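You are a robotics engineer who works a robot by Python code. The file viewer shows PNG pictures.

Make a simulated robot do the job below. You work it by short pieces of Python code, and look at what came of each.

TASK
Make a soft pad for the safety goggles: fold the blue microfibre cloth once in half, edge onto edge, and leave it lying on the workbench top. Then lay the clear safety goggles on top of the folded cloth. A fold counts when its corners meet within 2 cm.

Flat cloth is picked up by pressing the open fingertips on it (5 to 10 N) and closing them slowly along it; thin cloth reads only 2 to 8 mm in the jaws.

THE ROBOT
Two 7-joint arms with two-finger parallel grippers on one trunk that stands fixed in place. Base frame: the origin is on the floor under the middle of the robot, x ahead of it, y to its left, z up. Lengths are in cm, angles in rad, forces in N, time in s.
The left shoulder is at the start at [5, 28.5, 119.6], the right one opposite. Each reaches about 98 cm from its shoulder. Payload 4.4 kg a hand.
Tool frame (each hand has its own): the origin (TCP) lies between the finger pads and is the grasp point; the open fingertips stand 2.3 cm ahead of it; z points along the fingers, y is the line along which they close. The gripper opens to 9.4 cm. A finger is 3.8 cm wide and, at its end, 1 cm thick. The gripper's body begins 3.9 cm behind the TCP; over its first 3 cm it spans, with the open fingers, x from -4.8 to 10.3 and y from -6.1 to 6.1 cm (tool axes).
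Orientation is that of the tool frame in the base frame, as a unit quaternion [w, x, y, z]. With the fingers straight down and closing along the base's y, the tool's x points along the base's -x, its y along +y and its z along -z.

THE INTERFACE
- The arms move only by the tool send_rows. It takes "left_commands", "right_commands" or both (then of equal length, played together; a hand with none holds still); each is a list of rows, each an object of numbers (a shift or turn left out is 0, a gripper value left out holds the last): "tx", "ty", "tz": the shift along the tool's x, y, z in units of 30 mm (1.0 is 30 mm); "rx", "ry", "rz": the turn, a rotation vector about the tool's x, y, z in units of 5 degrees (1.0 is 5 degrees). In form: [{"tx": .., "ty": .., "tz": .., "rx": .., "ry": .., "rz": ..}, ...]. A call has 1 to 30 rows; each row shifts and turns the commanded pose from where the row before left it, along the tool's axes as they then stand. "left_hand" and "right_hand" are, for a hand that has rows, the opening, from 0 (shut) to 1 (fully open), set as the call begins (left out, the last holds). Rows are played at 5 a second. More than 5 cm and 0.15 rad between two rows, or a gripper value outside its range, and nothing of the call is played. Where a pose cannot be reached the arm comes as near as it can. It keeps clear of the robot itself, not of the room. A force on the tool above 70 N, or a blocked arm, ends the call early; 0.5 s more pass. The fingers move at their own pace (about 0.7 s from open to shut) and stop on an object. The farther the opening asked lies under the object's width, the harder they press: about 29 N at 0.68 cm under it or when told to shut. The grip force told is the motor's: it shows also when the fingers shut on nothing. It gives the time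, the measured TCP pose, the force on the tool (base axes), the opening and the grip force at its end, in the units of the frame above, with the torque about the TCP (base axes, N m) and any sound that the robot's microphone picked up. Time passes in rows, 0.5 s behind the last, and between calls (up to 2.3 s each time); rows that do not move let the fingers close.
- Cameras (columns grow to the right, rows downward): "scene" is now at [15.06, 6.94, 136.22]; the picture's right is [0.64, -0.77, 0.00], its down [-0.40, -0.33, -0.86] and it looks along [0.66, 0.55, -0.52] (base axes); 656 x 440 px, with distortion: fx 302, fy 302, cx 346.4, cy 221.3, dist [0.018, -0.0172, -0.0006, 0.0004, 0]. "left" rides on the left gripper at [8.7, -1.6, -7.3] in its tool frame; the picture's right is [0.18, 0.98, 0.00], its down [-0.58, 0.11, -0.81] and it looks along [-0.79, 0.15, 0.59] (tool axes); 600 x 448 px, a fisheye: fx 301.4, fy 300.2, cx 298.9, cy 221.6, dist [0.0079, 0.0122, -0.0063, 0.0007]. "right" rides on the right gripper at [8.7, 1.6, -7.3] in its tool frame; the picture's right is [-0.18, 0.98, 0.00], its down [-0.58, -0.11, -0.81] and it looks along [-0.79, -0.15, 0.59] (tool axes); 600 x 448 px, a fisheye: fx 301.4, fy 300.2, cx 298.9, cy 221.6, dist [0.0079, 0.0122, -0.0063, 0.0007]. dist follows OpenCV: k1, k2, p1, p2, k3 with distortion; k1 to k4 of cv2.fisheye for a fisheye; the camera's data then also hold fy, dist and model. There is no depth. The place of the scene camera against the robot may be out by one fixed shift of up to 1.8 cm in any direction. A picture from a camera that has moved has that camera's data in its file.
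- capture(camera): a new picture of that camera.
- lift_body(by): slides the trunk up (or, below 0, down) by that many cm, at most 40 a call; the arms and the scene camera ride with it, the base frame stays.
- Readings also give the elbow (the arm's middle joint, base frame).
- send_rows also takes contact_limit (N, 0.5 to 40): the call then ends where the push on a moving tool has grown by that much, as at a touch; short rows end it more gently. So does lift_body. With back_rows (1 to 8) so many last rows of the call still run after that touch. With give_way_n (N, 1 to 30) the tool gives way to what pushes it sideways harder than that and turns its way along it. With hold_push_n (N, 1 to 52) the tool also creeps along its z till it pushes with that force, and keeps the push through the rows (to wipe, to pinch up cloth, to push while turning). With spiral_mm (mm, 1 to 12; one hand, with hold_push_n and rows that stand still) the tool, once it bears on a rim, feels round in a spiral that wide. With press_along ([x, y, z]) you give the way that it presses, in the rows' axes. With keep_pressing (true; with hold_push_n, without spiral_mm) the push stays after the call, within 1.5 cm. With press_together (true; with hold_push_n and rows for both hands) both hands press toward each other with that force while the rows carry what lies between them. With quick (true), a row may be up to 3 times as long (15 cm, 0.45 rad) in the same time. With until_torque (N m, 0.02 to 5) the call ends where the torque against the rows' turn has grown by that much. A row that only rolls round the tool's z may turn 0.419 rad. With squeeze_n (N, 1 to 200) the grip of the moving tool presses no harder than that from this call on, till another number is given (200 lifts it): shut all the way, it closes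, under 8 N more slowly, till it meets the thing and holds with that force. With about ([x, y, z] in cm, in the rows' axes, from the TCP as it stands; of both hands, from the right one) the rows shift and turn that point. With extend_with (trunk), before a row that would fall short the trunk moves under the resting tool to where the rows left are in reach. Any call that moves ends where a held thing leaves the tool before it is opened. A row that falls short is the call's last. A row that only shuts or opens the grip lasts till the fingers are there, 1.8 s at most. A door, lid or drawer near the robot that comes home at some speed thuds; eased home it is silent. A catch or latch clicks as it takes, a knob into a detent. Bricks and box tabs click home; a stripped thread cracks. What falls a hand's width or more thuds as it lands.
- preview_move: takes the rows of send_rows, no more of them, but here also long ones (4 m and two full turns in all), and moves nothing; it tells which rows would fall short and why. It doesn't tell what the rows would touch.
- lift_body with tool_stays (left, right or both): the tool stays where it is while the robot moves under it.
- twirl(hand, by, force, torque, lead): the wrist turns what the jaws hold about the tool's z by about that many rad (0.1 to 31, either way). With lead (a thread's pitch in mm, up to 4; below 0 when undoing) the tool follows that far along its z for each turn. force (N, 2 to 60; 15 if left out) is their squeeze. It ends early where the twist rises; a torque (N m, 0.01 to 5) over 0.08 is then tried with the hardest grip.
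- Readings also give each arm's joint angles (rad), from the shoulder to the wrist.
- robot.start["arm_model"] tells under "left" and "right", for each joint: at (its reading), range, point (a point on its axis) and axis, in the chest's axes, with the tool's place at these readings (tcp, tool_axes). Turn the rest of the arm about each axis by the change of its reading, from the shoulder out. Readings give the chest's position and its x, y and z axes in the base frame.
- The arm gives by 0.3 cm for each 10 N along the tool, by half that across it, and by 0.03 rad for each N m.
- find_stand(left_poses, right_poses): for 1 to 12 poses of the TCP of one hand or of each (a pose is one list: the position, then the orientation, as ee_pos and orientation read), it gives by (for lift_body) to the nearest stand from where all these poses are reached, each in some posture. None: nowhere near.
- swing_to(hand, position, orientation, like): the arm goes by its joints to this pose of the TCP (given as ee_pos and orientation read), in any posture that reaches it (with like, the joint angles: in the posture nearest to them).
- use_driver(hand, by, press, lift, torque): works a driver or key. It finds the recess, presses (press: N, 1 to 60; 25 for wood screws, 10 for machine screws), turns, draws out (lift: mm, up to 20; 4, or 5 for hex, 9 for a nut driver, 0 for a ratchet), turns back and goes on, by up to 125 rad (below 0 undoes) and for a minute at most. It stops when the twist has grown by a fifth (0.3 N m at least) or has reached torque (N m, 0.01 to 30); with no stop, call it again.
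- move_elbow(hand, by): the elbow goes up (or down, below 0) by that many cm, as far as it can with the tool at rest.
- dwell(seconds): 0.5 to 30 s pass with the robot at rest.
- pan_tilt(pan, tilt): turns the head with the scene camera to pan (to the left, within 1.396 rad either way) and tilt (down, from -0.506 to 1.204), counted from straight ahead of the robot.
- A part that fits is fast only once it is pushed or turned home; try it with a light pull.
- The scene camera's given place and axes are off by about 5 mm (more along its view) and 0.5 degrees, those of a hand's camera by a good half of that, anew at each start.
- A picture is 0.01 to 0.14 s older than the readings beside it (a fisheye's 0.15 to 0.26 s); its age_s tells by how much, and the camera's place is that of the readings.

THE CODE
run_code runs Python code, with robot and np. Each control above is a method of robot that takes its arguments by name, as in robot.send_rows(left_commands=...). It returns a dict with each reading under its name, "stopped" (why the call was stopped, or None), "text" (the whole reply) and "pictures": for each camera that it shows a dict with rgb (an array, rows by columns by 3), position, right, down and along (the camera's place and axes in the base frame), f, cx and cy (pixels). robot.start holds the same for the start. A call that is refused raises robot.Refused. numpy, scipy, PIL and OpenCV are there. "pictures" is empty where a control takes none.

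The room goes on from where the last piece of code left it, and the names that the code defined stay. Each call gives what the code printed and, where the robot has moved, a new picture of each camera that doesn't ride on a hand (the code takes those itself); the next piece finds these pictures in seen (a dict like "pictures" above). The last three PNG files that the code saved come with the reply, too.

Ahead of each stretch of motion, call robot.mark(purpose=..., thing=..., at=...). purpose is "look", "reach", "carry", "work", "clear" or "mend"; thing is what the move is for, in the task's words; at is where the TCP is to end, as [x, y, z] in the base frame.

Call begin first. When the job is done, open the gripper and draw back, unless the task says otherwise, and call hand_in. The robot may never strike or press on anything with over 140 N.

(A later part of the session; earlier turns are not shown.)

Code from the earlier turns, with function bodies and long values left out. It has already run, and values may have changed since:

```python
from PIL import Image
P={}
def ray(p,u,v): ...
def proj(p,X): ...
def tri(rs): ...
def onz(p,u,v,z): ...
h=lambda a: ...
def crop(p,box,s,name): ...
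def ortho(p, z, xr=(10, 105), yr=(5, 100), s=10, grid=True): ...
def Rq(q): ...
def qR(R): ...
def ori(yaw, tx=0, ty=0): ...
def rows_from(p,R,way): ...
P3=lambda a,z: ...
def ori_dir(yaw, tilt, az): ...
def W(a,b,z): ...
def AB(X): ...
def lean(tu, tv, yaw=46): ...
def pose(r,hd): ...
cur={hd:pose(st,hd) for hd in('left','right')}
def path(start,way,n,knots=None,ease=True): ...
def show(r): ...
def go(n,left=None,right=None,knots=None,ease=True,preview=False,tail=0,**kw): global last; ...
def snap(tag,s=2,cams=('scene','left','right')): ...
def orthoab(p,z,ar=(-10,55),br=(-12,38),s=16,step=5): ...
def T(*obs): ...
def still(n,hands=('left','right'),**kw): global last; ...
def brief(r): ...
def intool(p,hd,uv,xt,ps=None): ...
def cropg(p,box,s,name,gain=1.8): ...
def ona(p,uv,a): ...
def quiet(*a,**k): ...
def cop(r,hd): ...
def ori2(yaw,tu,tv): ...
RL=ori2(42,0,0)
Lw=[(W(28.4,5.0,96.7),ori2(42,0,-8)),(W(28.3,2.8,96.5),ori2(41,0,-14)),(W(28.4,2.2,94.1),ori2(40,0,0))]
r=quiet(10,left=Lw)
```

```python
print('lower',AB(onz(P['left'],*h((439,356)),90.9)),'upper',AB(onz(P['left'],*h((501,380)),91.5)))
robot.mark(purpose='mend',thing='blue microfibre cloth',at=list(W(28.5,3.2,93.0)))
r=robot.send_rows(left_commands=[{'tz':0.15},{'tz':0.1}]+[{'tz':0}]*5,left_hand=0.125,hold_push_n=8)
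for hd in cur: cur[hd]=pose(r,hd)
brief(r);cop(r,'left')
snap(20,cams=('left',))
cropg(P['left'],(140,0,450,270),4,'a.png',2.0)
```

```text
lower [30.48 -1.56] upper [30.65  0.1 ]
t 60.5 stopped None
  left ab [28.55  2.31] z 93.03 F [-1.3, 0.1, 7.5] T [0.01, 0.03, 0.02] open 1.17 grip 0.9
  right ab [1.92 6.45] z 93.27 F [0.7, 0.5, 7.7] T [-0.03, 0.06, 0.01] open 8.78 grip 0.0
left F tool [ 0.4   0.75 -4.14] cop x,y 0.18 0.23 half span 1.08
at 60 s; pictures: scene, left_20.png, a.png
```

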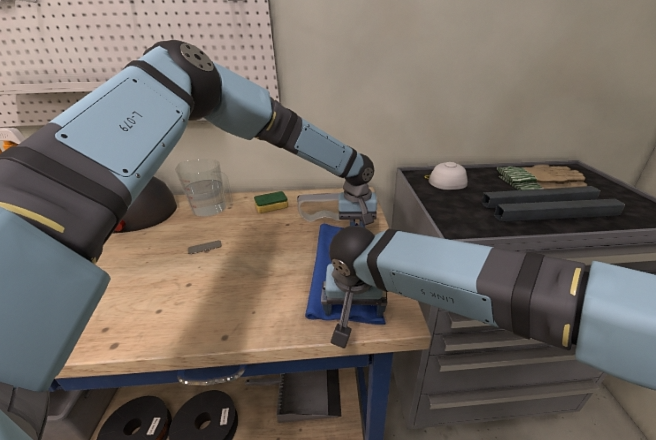

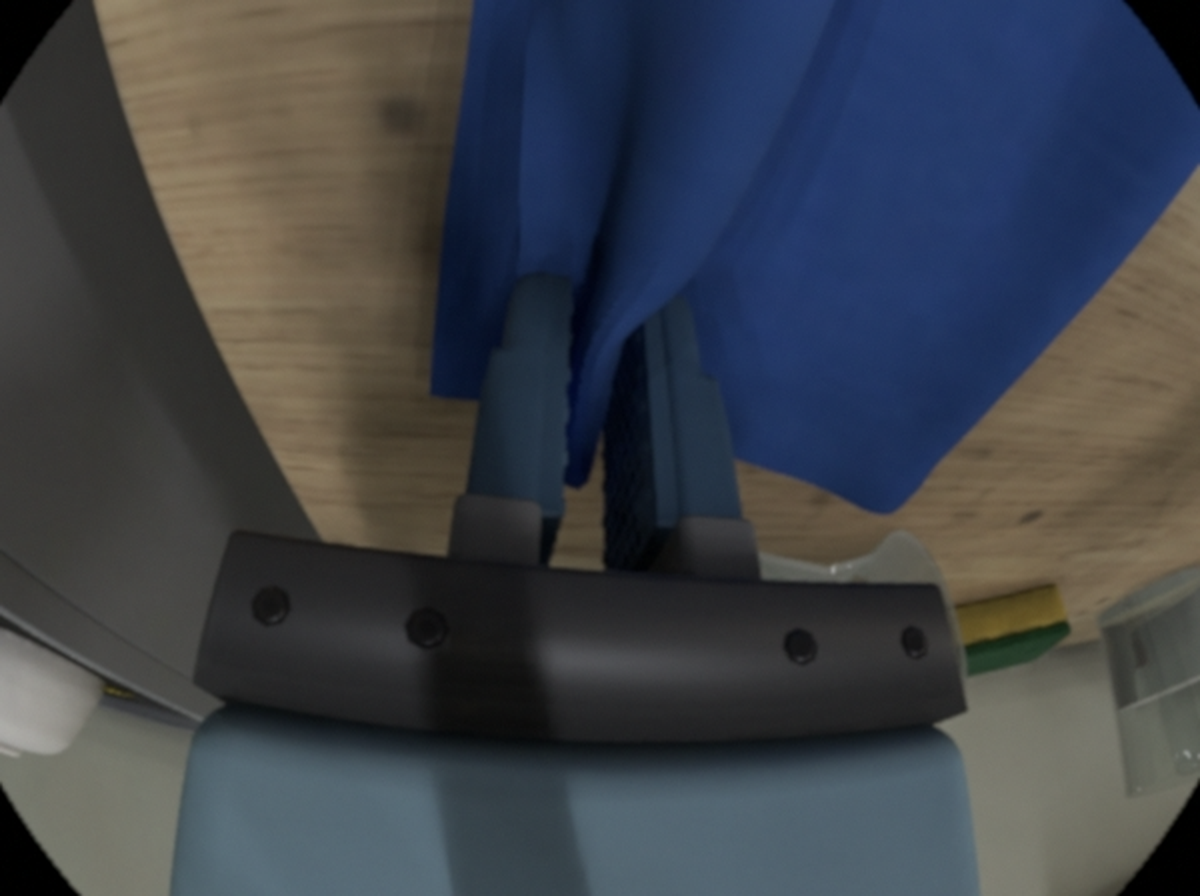

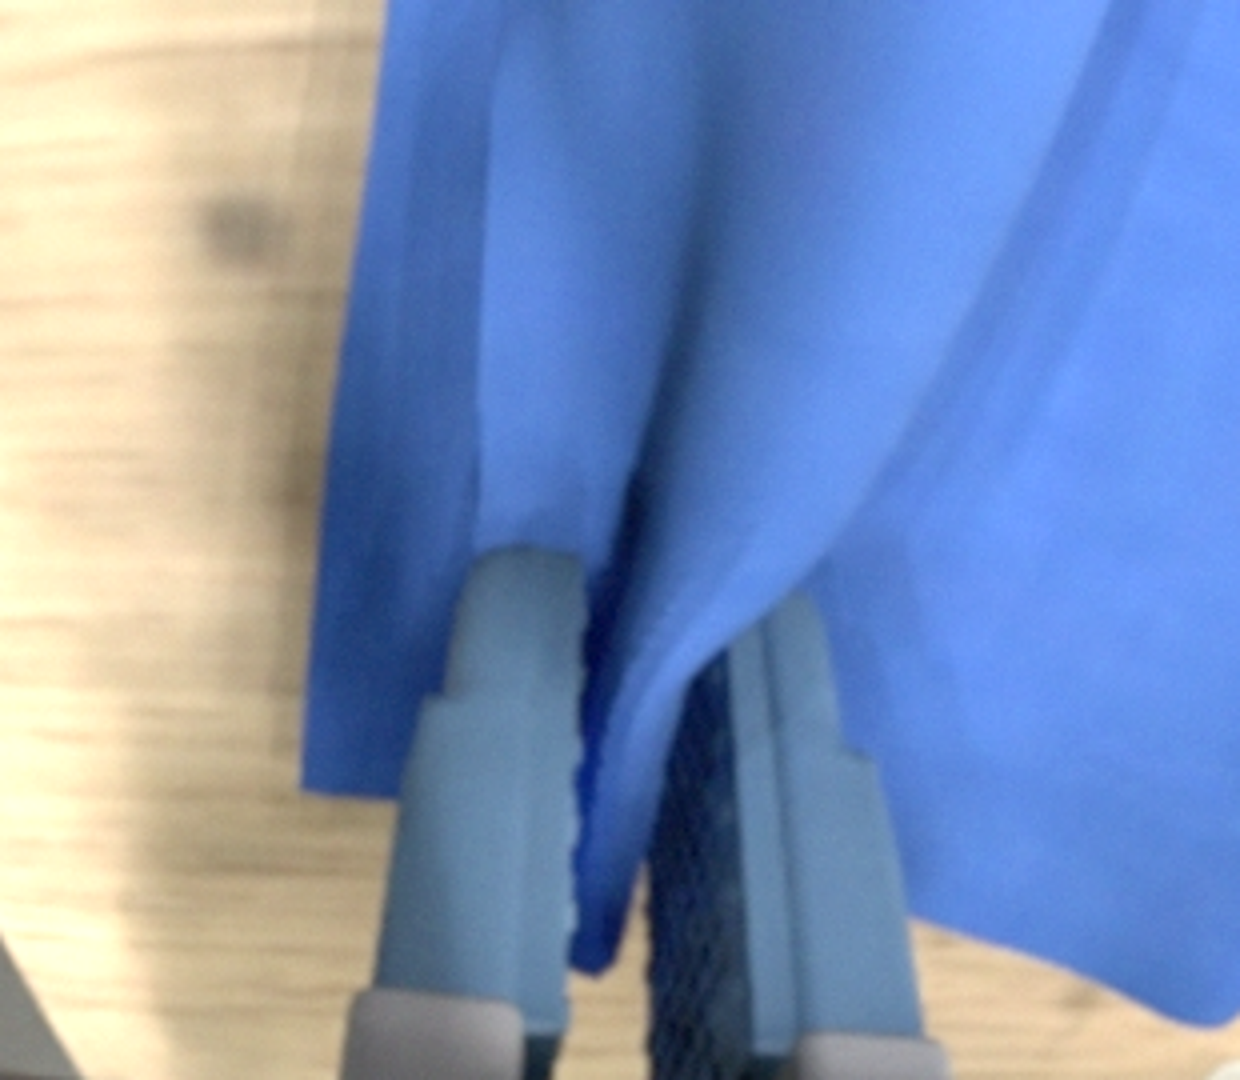

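```python
r=robot.send_rows(left_commands=[{'ty':0.12},{'ty':0.05},{'ty':0},{'ty':0}],left_hand=0.62,hold_push_n=8)
for hd in cur: cur[hd]=pose(r,hd)
brief(r);cop(r,'left')
snap(21,cams=('left','right'))
cropg(P['left'],(140,0,450,270),4,'a.png',2.0)
```

```text
t 61.4 stopped None
  left ab [28.49  2.61] z 92.91 F [1.1, -2.0, 7.2] T [0.12, 0.11, 0.03] open 5.77 grip 0.1
  right ab [1.92 6.44] z 93.27 F [-0.2, 0.7, 8.1] T [-0.01, 0.09, 0.01] open 8.78 grip 0.1
left F tool [ 0.27 -2.49 -6.38] cop x,y 0.01 3.45 half span 3.38
at 61 s; pictures: scene, left_21.png, right_21.png, a.png
```

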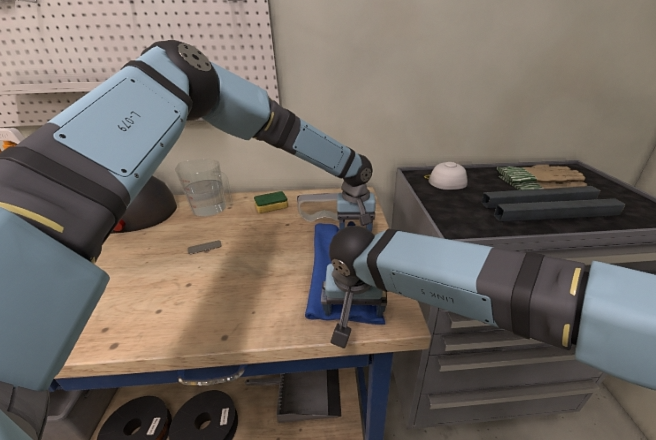

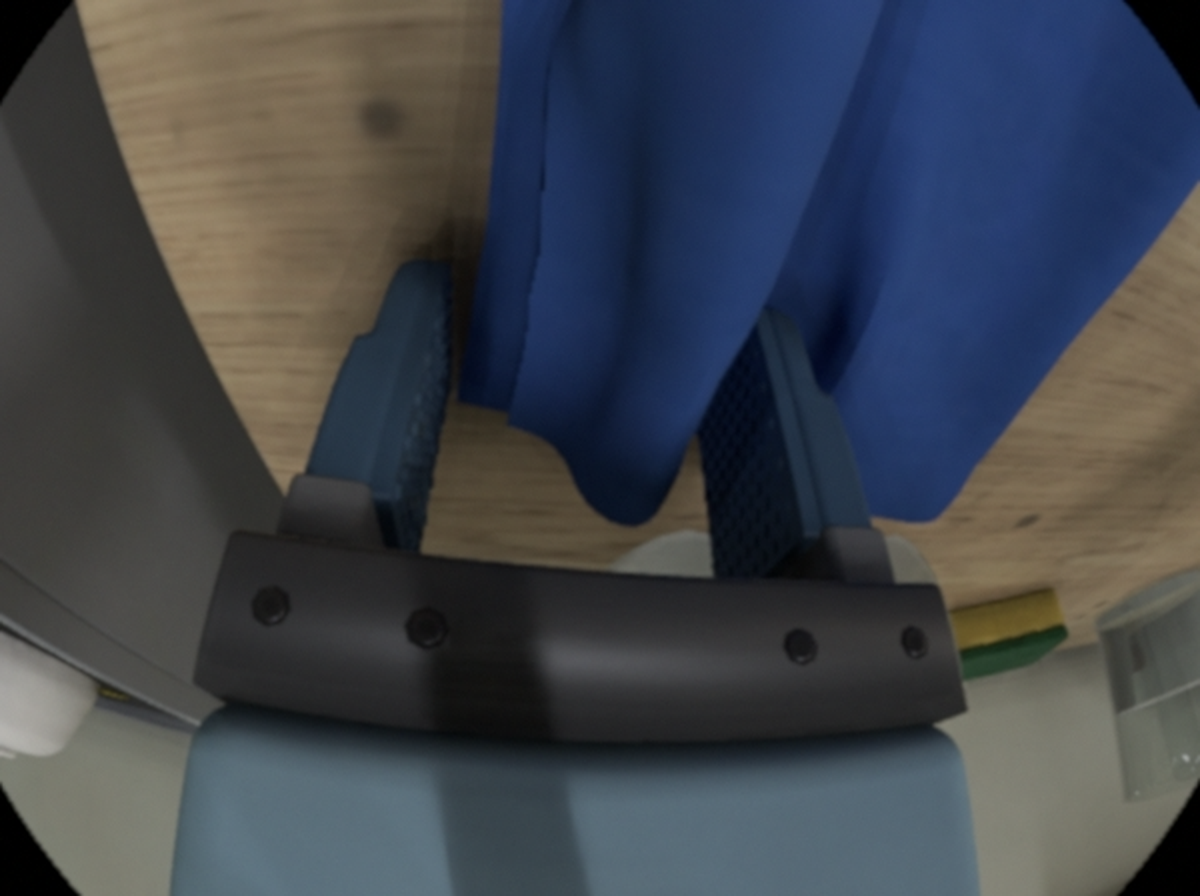

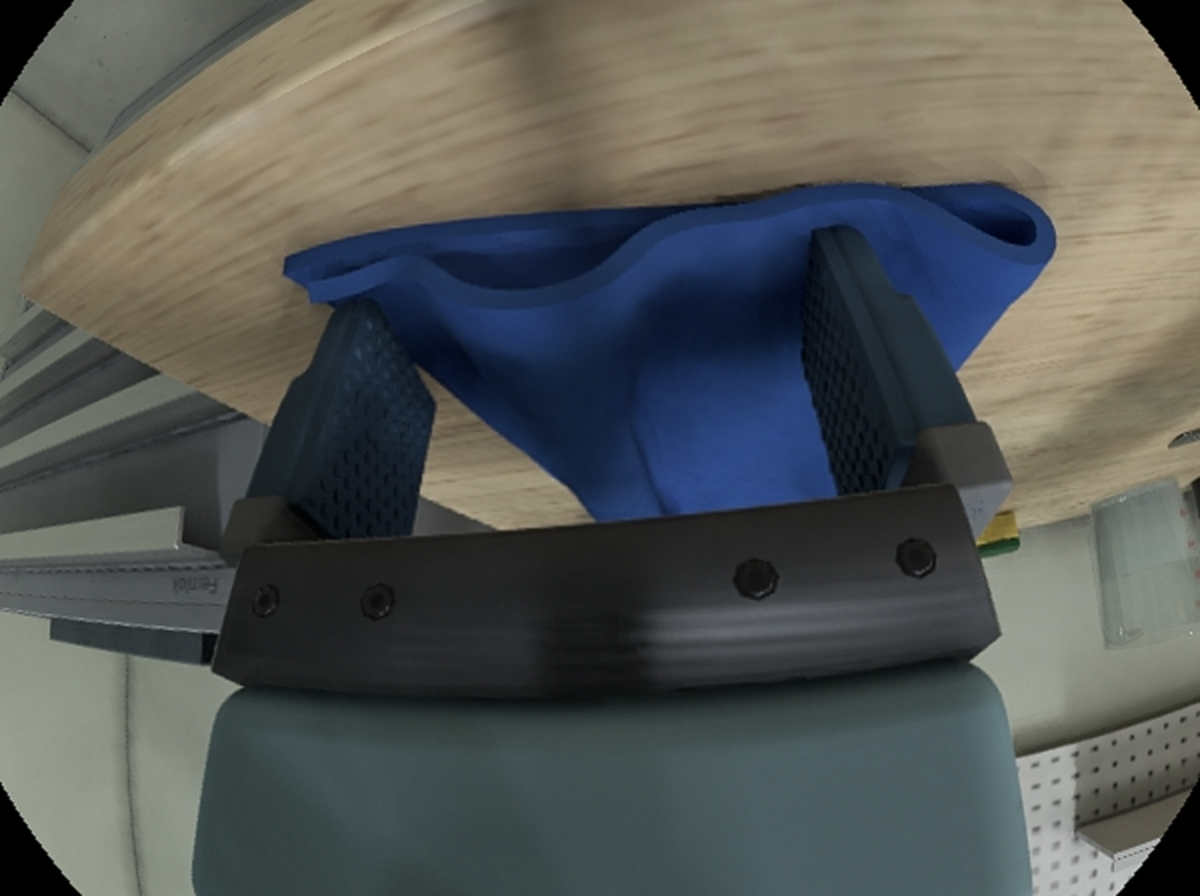

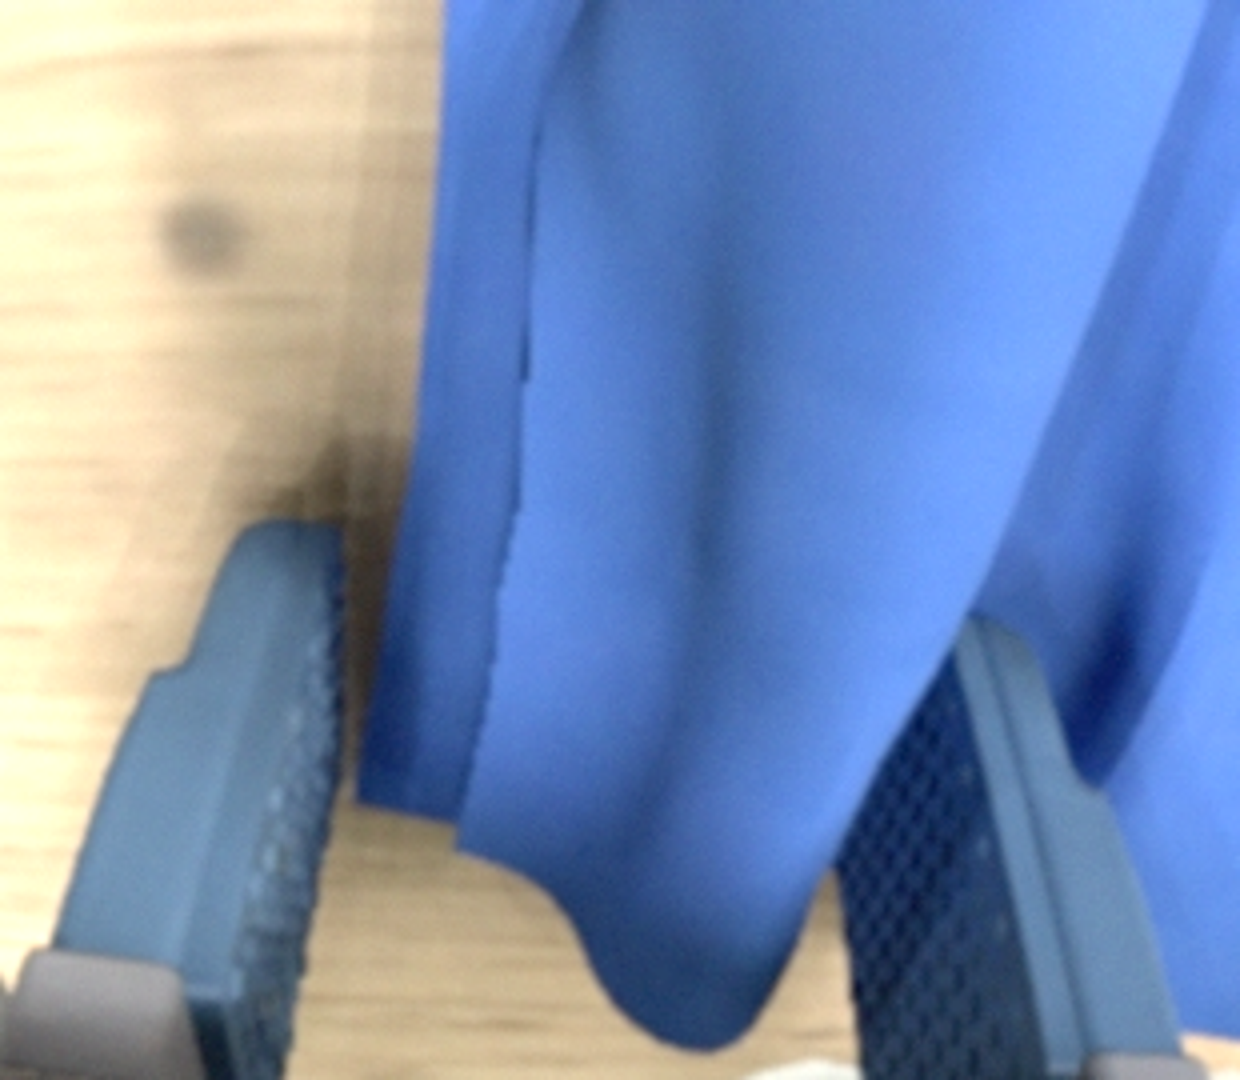

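```python
print('lower',AB(onz(P['left'],*h((459,401)),90.9)),'upper',AB(onz(P['left'],*h((508,425)),91.3)))
for a in (30.7,31.3): print(np.array([ona(P['left'],uv,a) for uv in [(508,425),(548,440),(570,470),(595,510),(630,526),(665,500),(697,435),(875,516),(930,521)]]).round(1).tolist())
Image.fromarray(np.hstack([orthoab(P['left'],91.1,ar=(-8,40),br=(-10,25),s=20),orthoab(P['right'],91.1,ar=(-8,40),br=(-10,25),s=20)])).save('c.png')
cropg(P['left'],(190,0,600,280),3,'a.png',2.0)
cropg(seen['scene'],(280,190,410,340),7,'b.png',1.6)
```

```text
lower [30.85 -0.58] upper [31.2   0.66]
[[30.7, 0.7, 91.7], [30.7, 1.7, 92.1], [30.7, 2.2, 92.9], [30.7, 2.8, 93.9], [30.7, 3.5, 94.2], [30.7, 4.3, 93.6], [30.7, 5.2, 91.7], [30.7, 9.4, 93.9], [30.7, 11.0, 94.0]]
[[31.3, 0.6, 91.2], [31.3, 1.7, 91.6], [31.3, 2.2, 92.5], [31.3, 2.8, 93.5], [31.3, 3.6, 93.9], [31.3, 4.4, 93.2], [31.3, 5.4, 91.2], [31.3, 9.8, 93.5], [31.3, 11.5, 93.6]]
at 61 s; pictures: c.png, a.png, b.png
```

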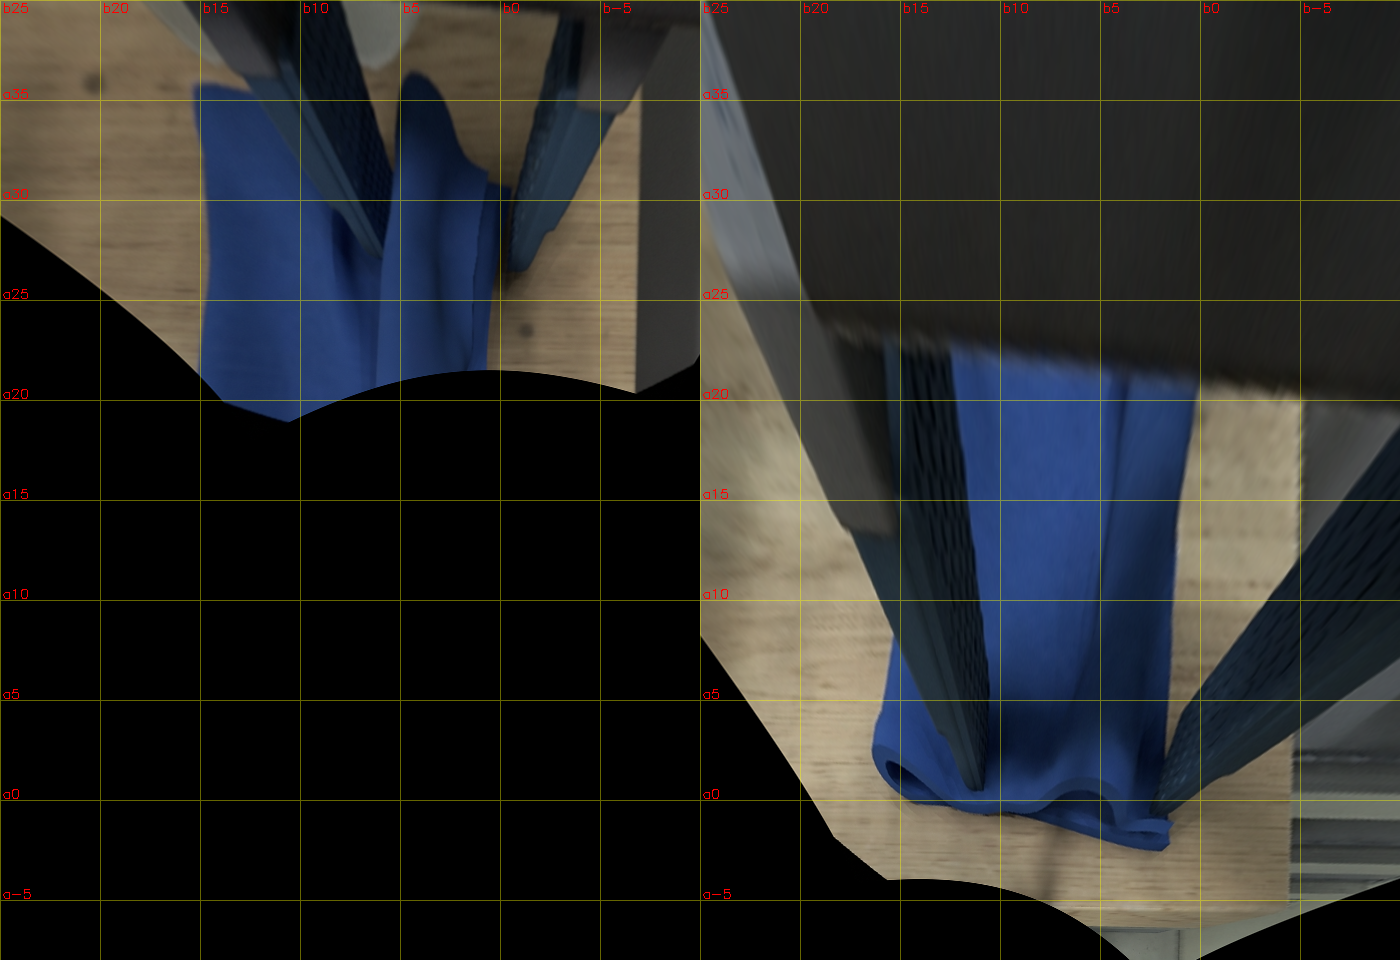

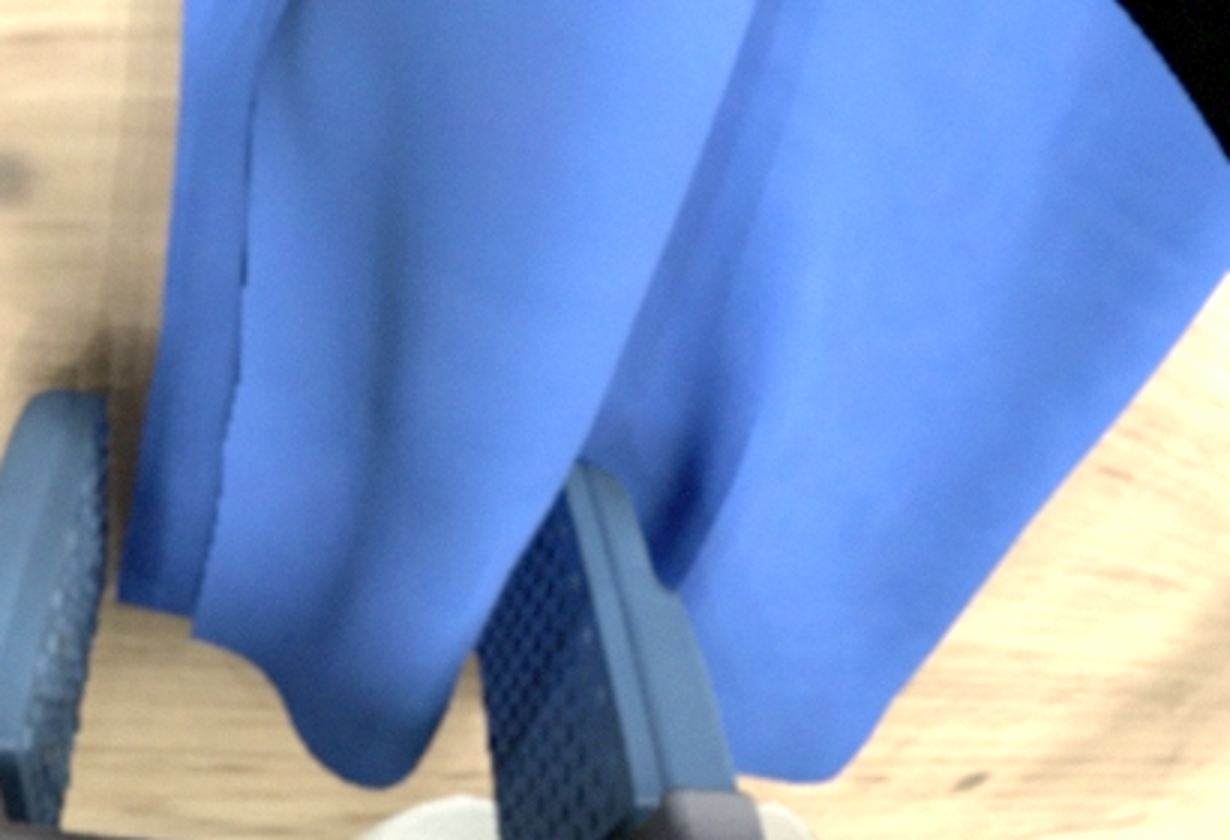

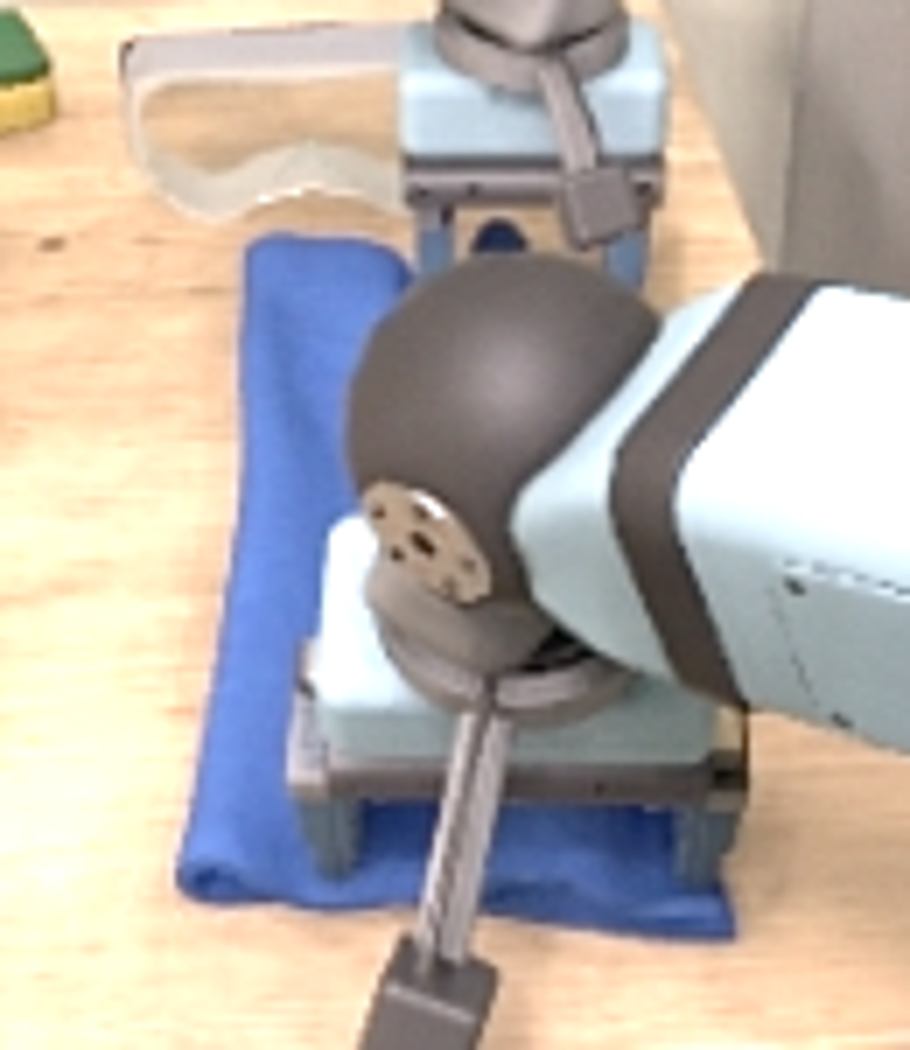

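```python
robot.mark(purpose='mend',thing='blue microfibre cloth',at=list(W(28.5,4.2,93.0)))
RL=ori2(40,0,2.5)
r=quiet(3,left=[(W(28.5,2.8,94.6),ori2(40,0,1)),(W(28.5,3.3,95.5),RL)])
r=quiet(3,left=[(W(28.5,4.25,95.2),RL)],left_hand=0.335,squeeze_n=200)
snap(22,cams=('left',))
cropg(P['left'],(140,0,450,270),4,'a.png',2.0)
```

```text
t 62.5 stopped None
  left ab [28.57  3.36] z 95.16 F [0.5, 0.3, -0.9] T [0.02, 0.01, 0.0] open 5.79 grip 0.1
  right ab [1.94 6.45] z 93.25 F [-0.9, -1.9, 9.4] T [-0.09, 0.14, 0.01] open 8.77 grip 0.0
t 63.4 stopped None
  left ab [28.46  4.35] z 95.32 F [0.4, 0.6, -0.8] T [0.03, 0.02, -0.02] open 3.1 grip 0.1
  right ab [1.94 6.44] z 93.26 F [-0.5, -1.0, 9.1] T [-0.07, 0.11, 0.01] open 8.77 grip 0.0
at 63 s; pictures: scene, left_22.png, a.png
```

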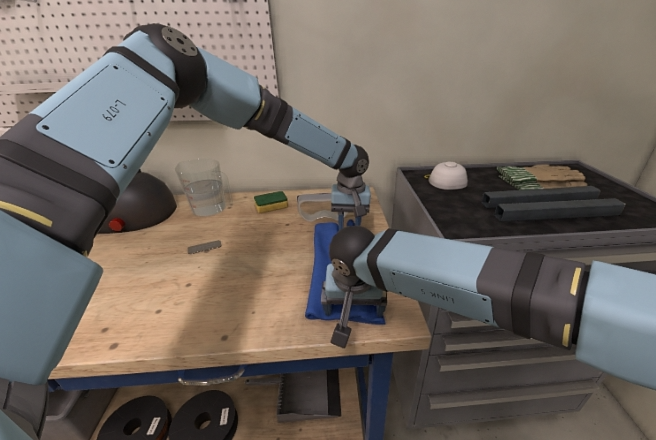

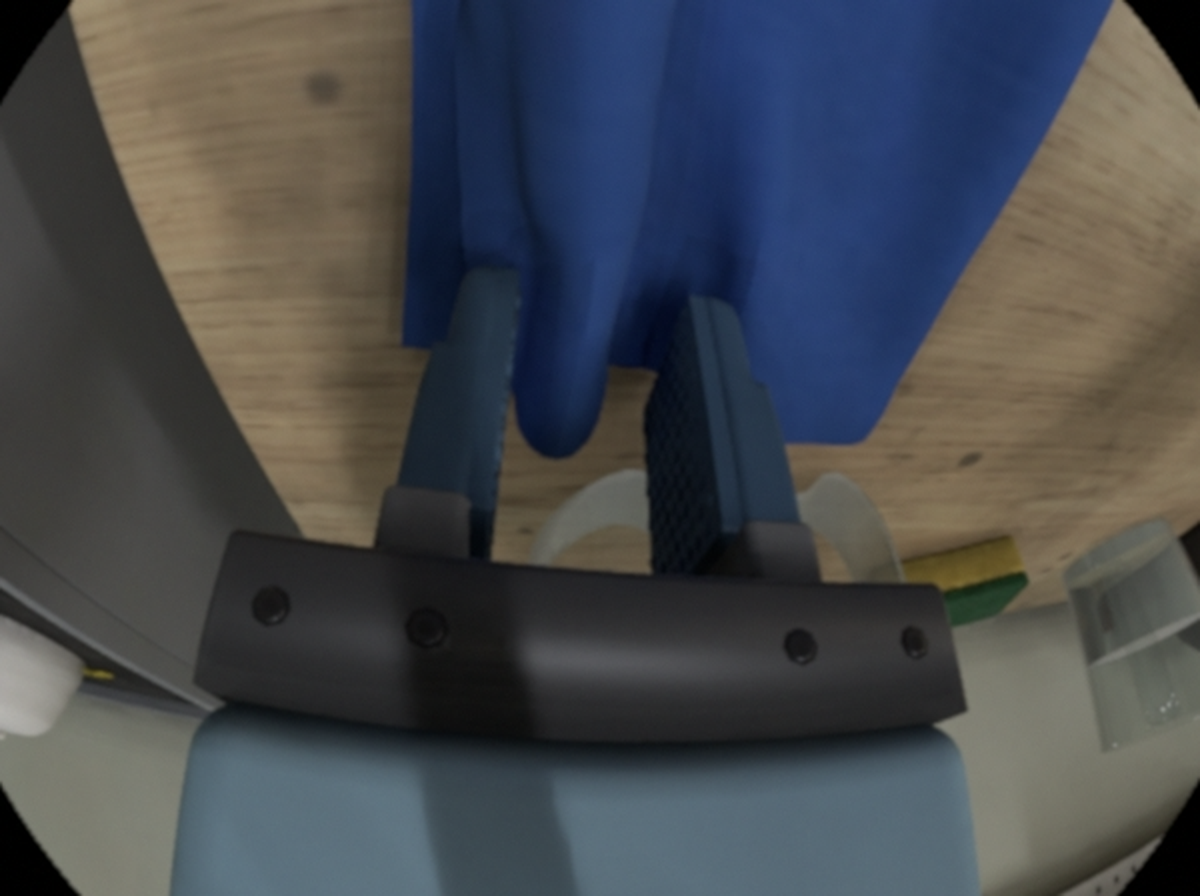

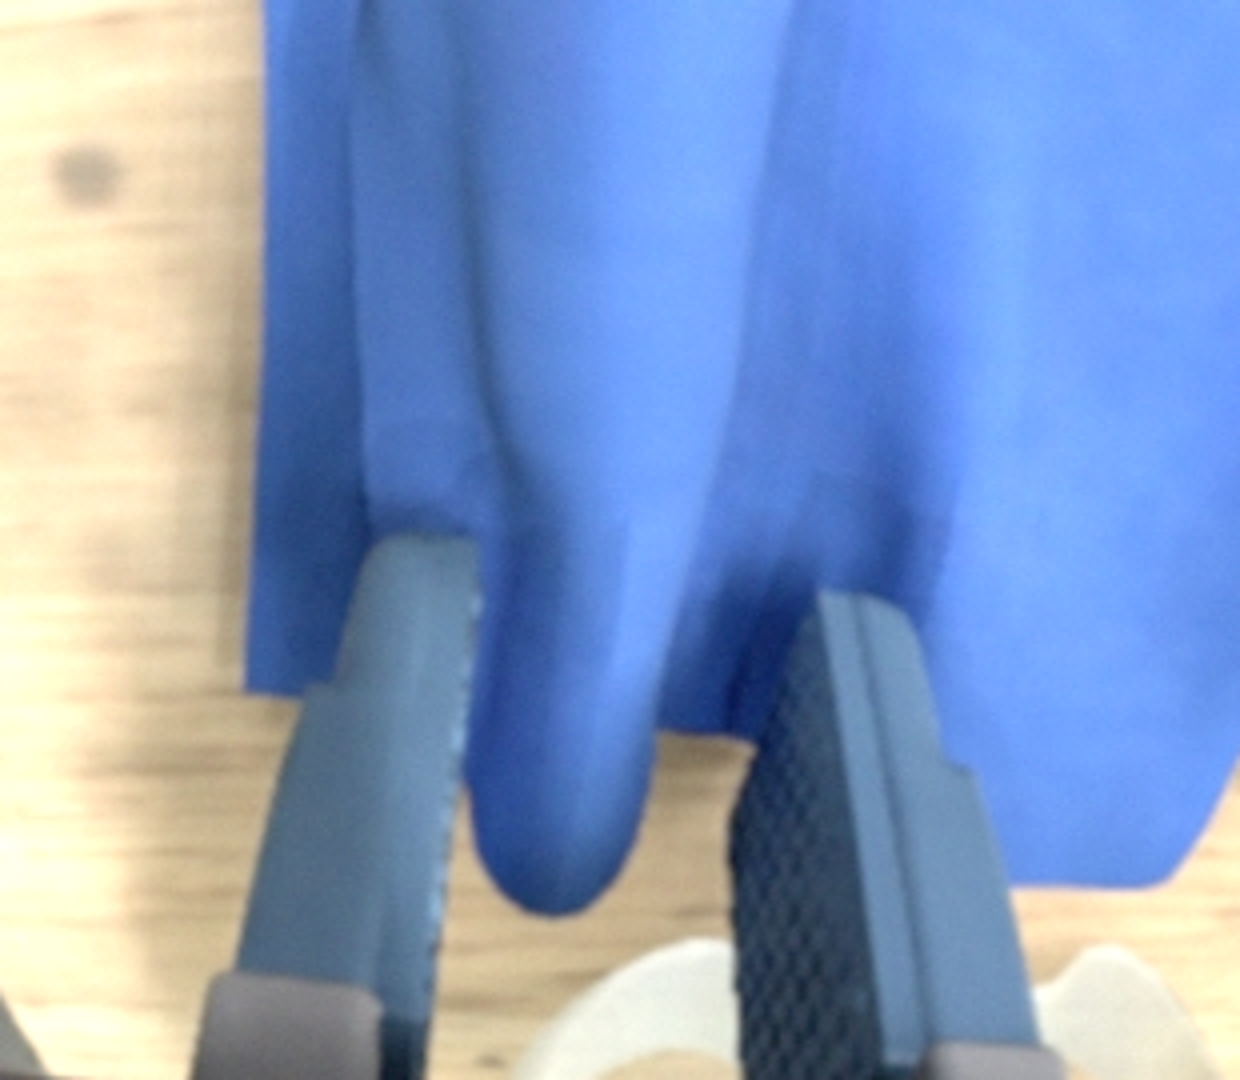

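```python
print([AB(onz(P['left'],*h(uv),91.4)) for uv in [(463,250),(458,100)]])
r=quiet(3,left=[(W(28.46,4.3,93.5),RL)])
r=still(5,hands=('left',),hold_push_n=10); brief(r)
r0=dict(r); r0.pop('left_mean force',None); cop(r0,'left')
snap(23,cams=('left',))
cropg(P['left'],(140,0,450,270),4,'a.png',2.0)
```

```text
[array([27.52,  1.44]), array([23.91,  1.52])]
t 64.4 stopped None
  left ab [28.43  4.31] z 93.21 F [0.3, -1.0, 0.6] T [0.03, -0.02, -0.01] open 3.1 grip 0.1
  right ab [1.93 6.45] z 93.26 F [-0.6, -1.2, 8.5] T [-0.11, 0.12, 0.01] open 8.77 grip 0.0
t 65.6 stopped None
  left ab [28.53  4.26] z 93.01 F [-2.8, 0.4, 9.4] T [-0.1, 0.02, -0.02] open 3.1 grip 0.0
  right ab [1.92 6.45] z 93.27 F [0.8, 0.2, 7.4] T [-0.04, 0.08, -0.01] open 8.77 grip 0.1
left F tool [ 1.84  2.52 -9.31] cop x,y 0.39 -1.31 half span 2.05
at 66 s; pictures: scene, left_23.png, a.png
```

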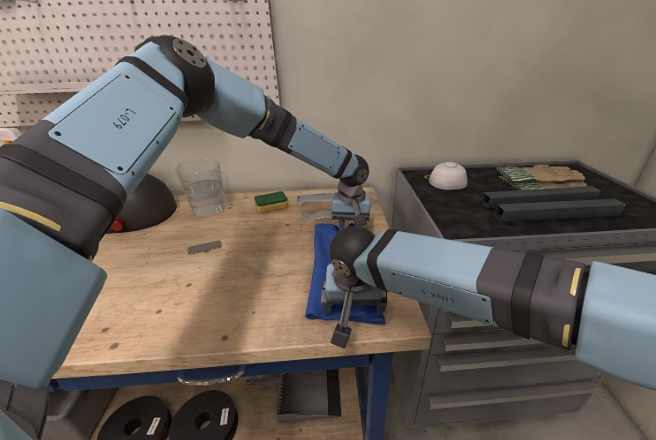

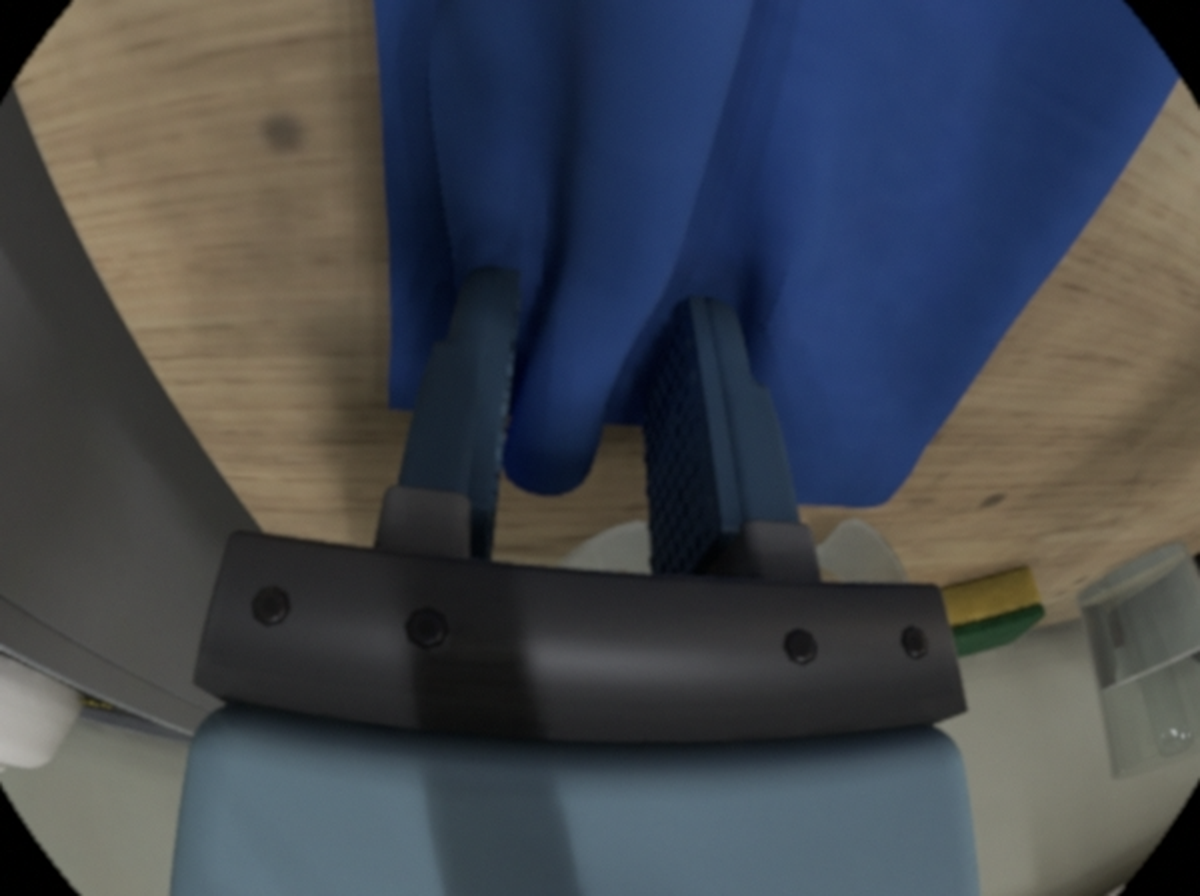

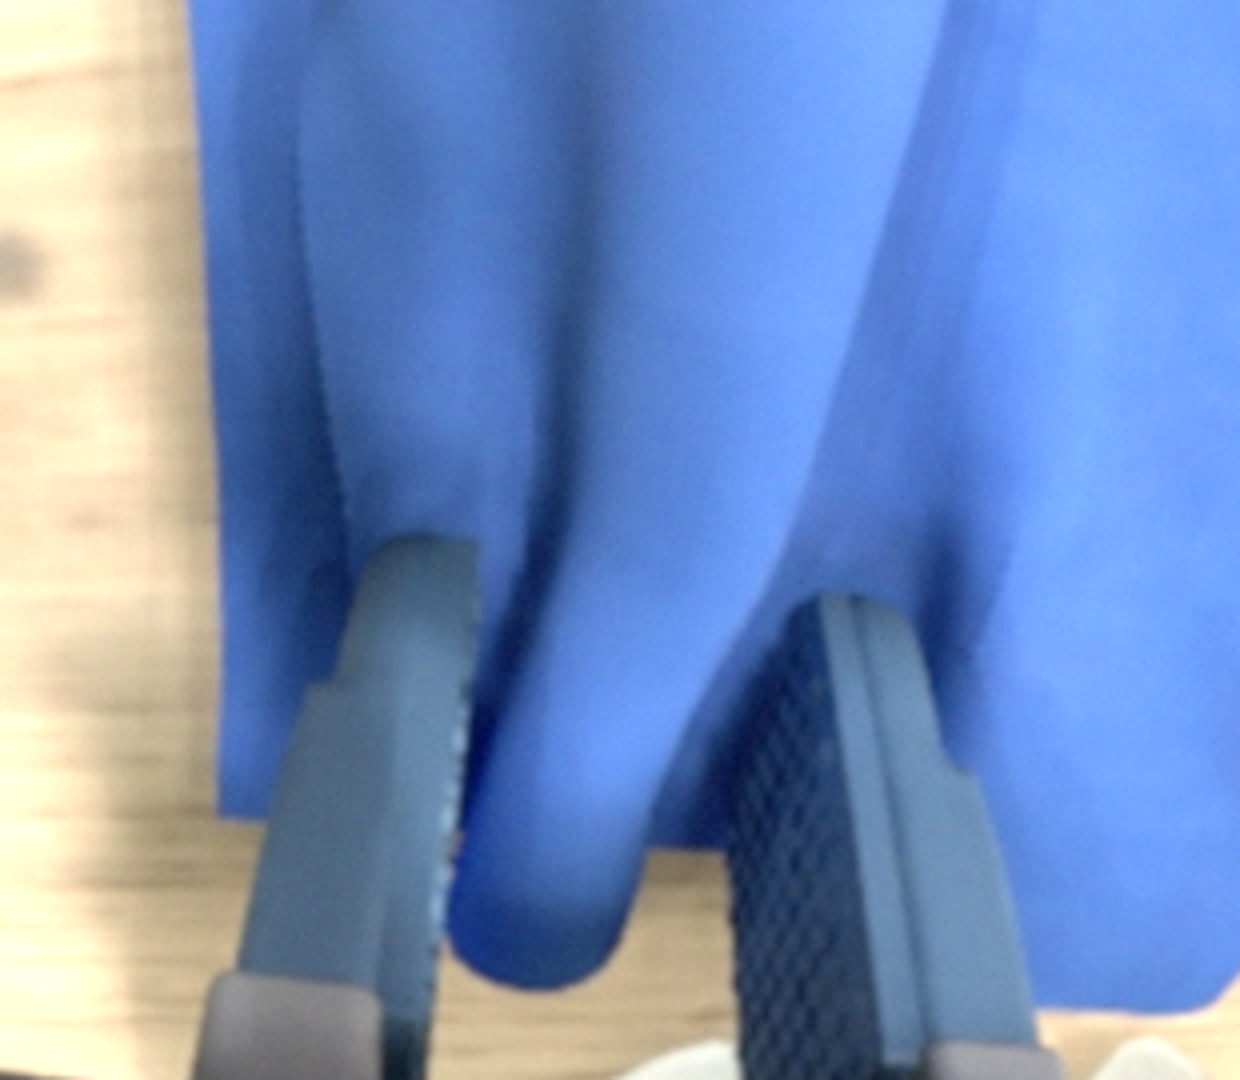

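```python
r=robot.send_rows(left_commands=[{'rx':0.24},{'ty':0},{'ty':0}],left_hand=0.515,hold_push_n=10)
for hd in cur: cur[hd]=pose(r,hd)
brief(r); r0=dict(r); r0.pop('left_mean force',None); cop(r0,'left');cop(r,'left')
snap(24,cams=('left',))
cropg(P['left'],(140,0,450,270),4,'a.png',2.0)
```

```text
t 66.5 stopped None
  left ab [28.41  4.33] z 92.91 F [-0.5, 2.8, 9.6] T [-0.04, -0.04, -0.01] open 4.65 grip 0.0
  right ab [1.92 6.45] z 93.27 F [0.2, 0.2, 7.6] T [-0.01, 0.09, 0.03] open 8.77 grip 0.0
left F tool [-1.44  2.66 -9.54] cop x,y 0.29 -1.23 half span 2.83
left F tool [ 0.33  2.64 -9.29] cop x,y -0.14 -1.26 half span 2.83
at 67 s; pictures: scene, left_24.png, a.png
```

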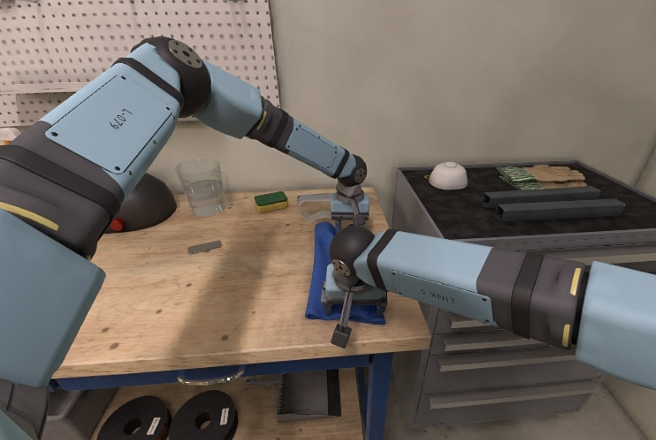

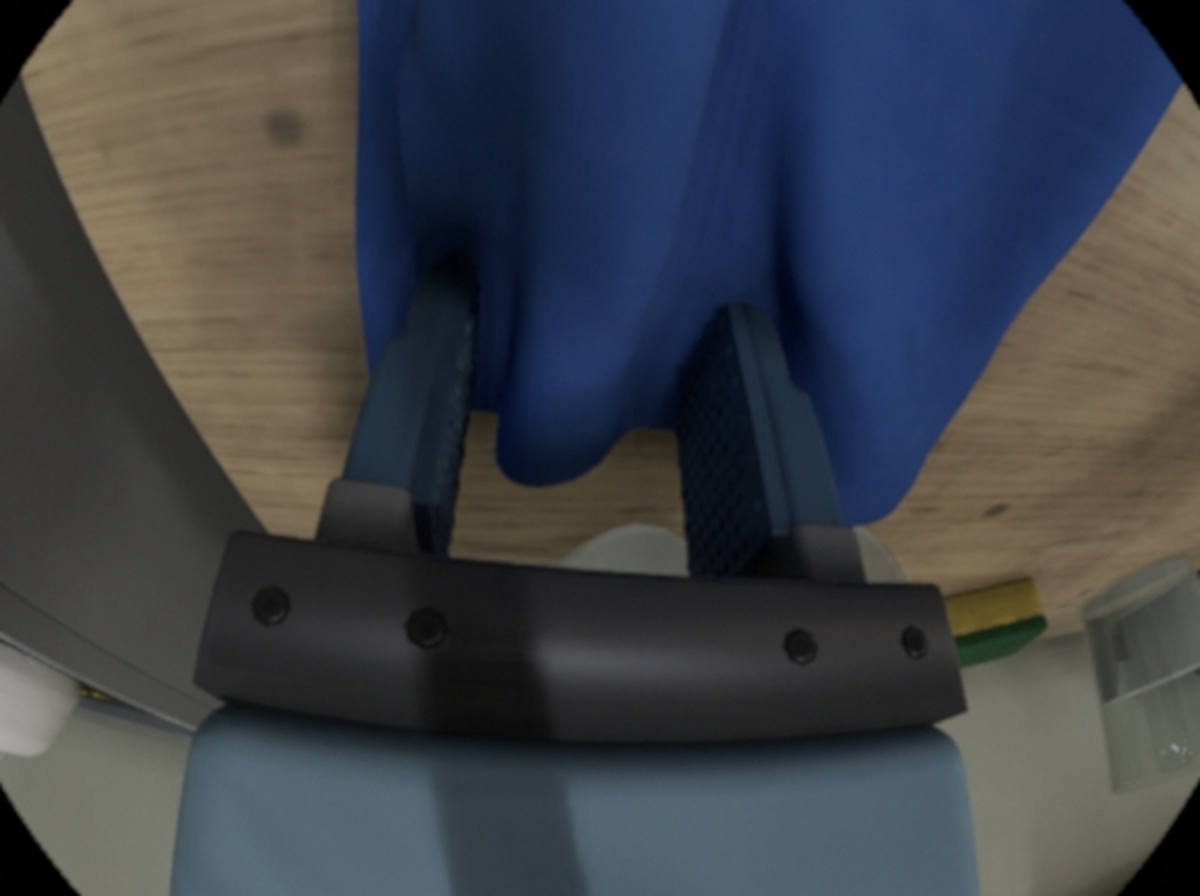

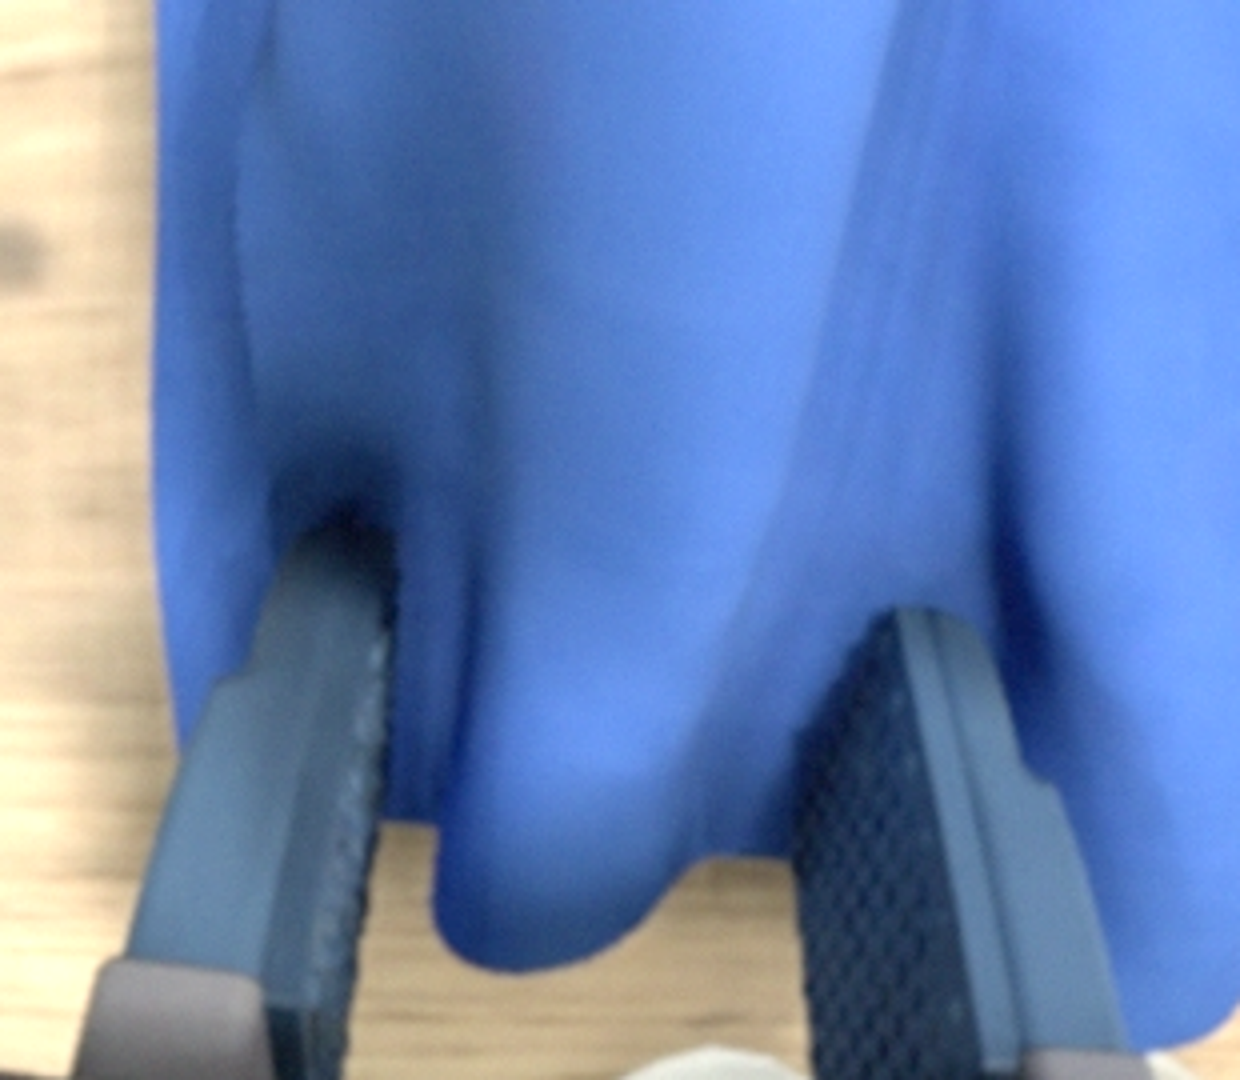

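```python
r=robot.send_rows(left_commands=[{'rx':0.2},{'ty':0}],hold_push_n=10)
r0=dict(r); r0.pop('left_mean force',None); cop(r0,'left')
r=robot.send_rows(left_commands=[{'ty':0}]*2,left_hand=0.72,hold_push_n=10)
for hd in cur: cur[hd]=pose(r,hd)
brief(r); cop(r,'left')
snap(25,cams=('left','right'))
cropg(P['left'],(140,0,500,270),3,'a.png',2.0)
```

```text
left F tool [-0.45  2.86 -9.18] cop x,y 0.05 -0.48 half span 2.85
t 68.2 stopped None
  left ab [28.45  4.25] z 92.97 F [-1.3, -0.3, 9.4] T [-0.06, 0.04, -0.01] open 6.7 grip 0.1
  right ab [1.92 6.45] z 93.27 F [0.8, -0.7, 7.3] T [-0.07, 0.08, 0.02] open 8.77 grip 0.0
left F tool [  0.95   1.57 -10.81] cop x,y 0.44 -0.52 half span 3.85
at 68 s; pictures: scene, left_25.png, right_25.png, a.png
```

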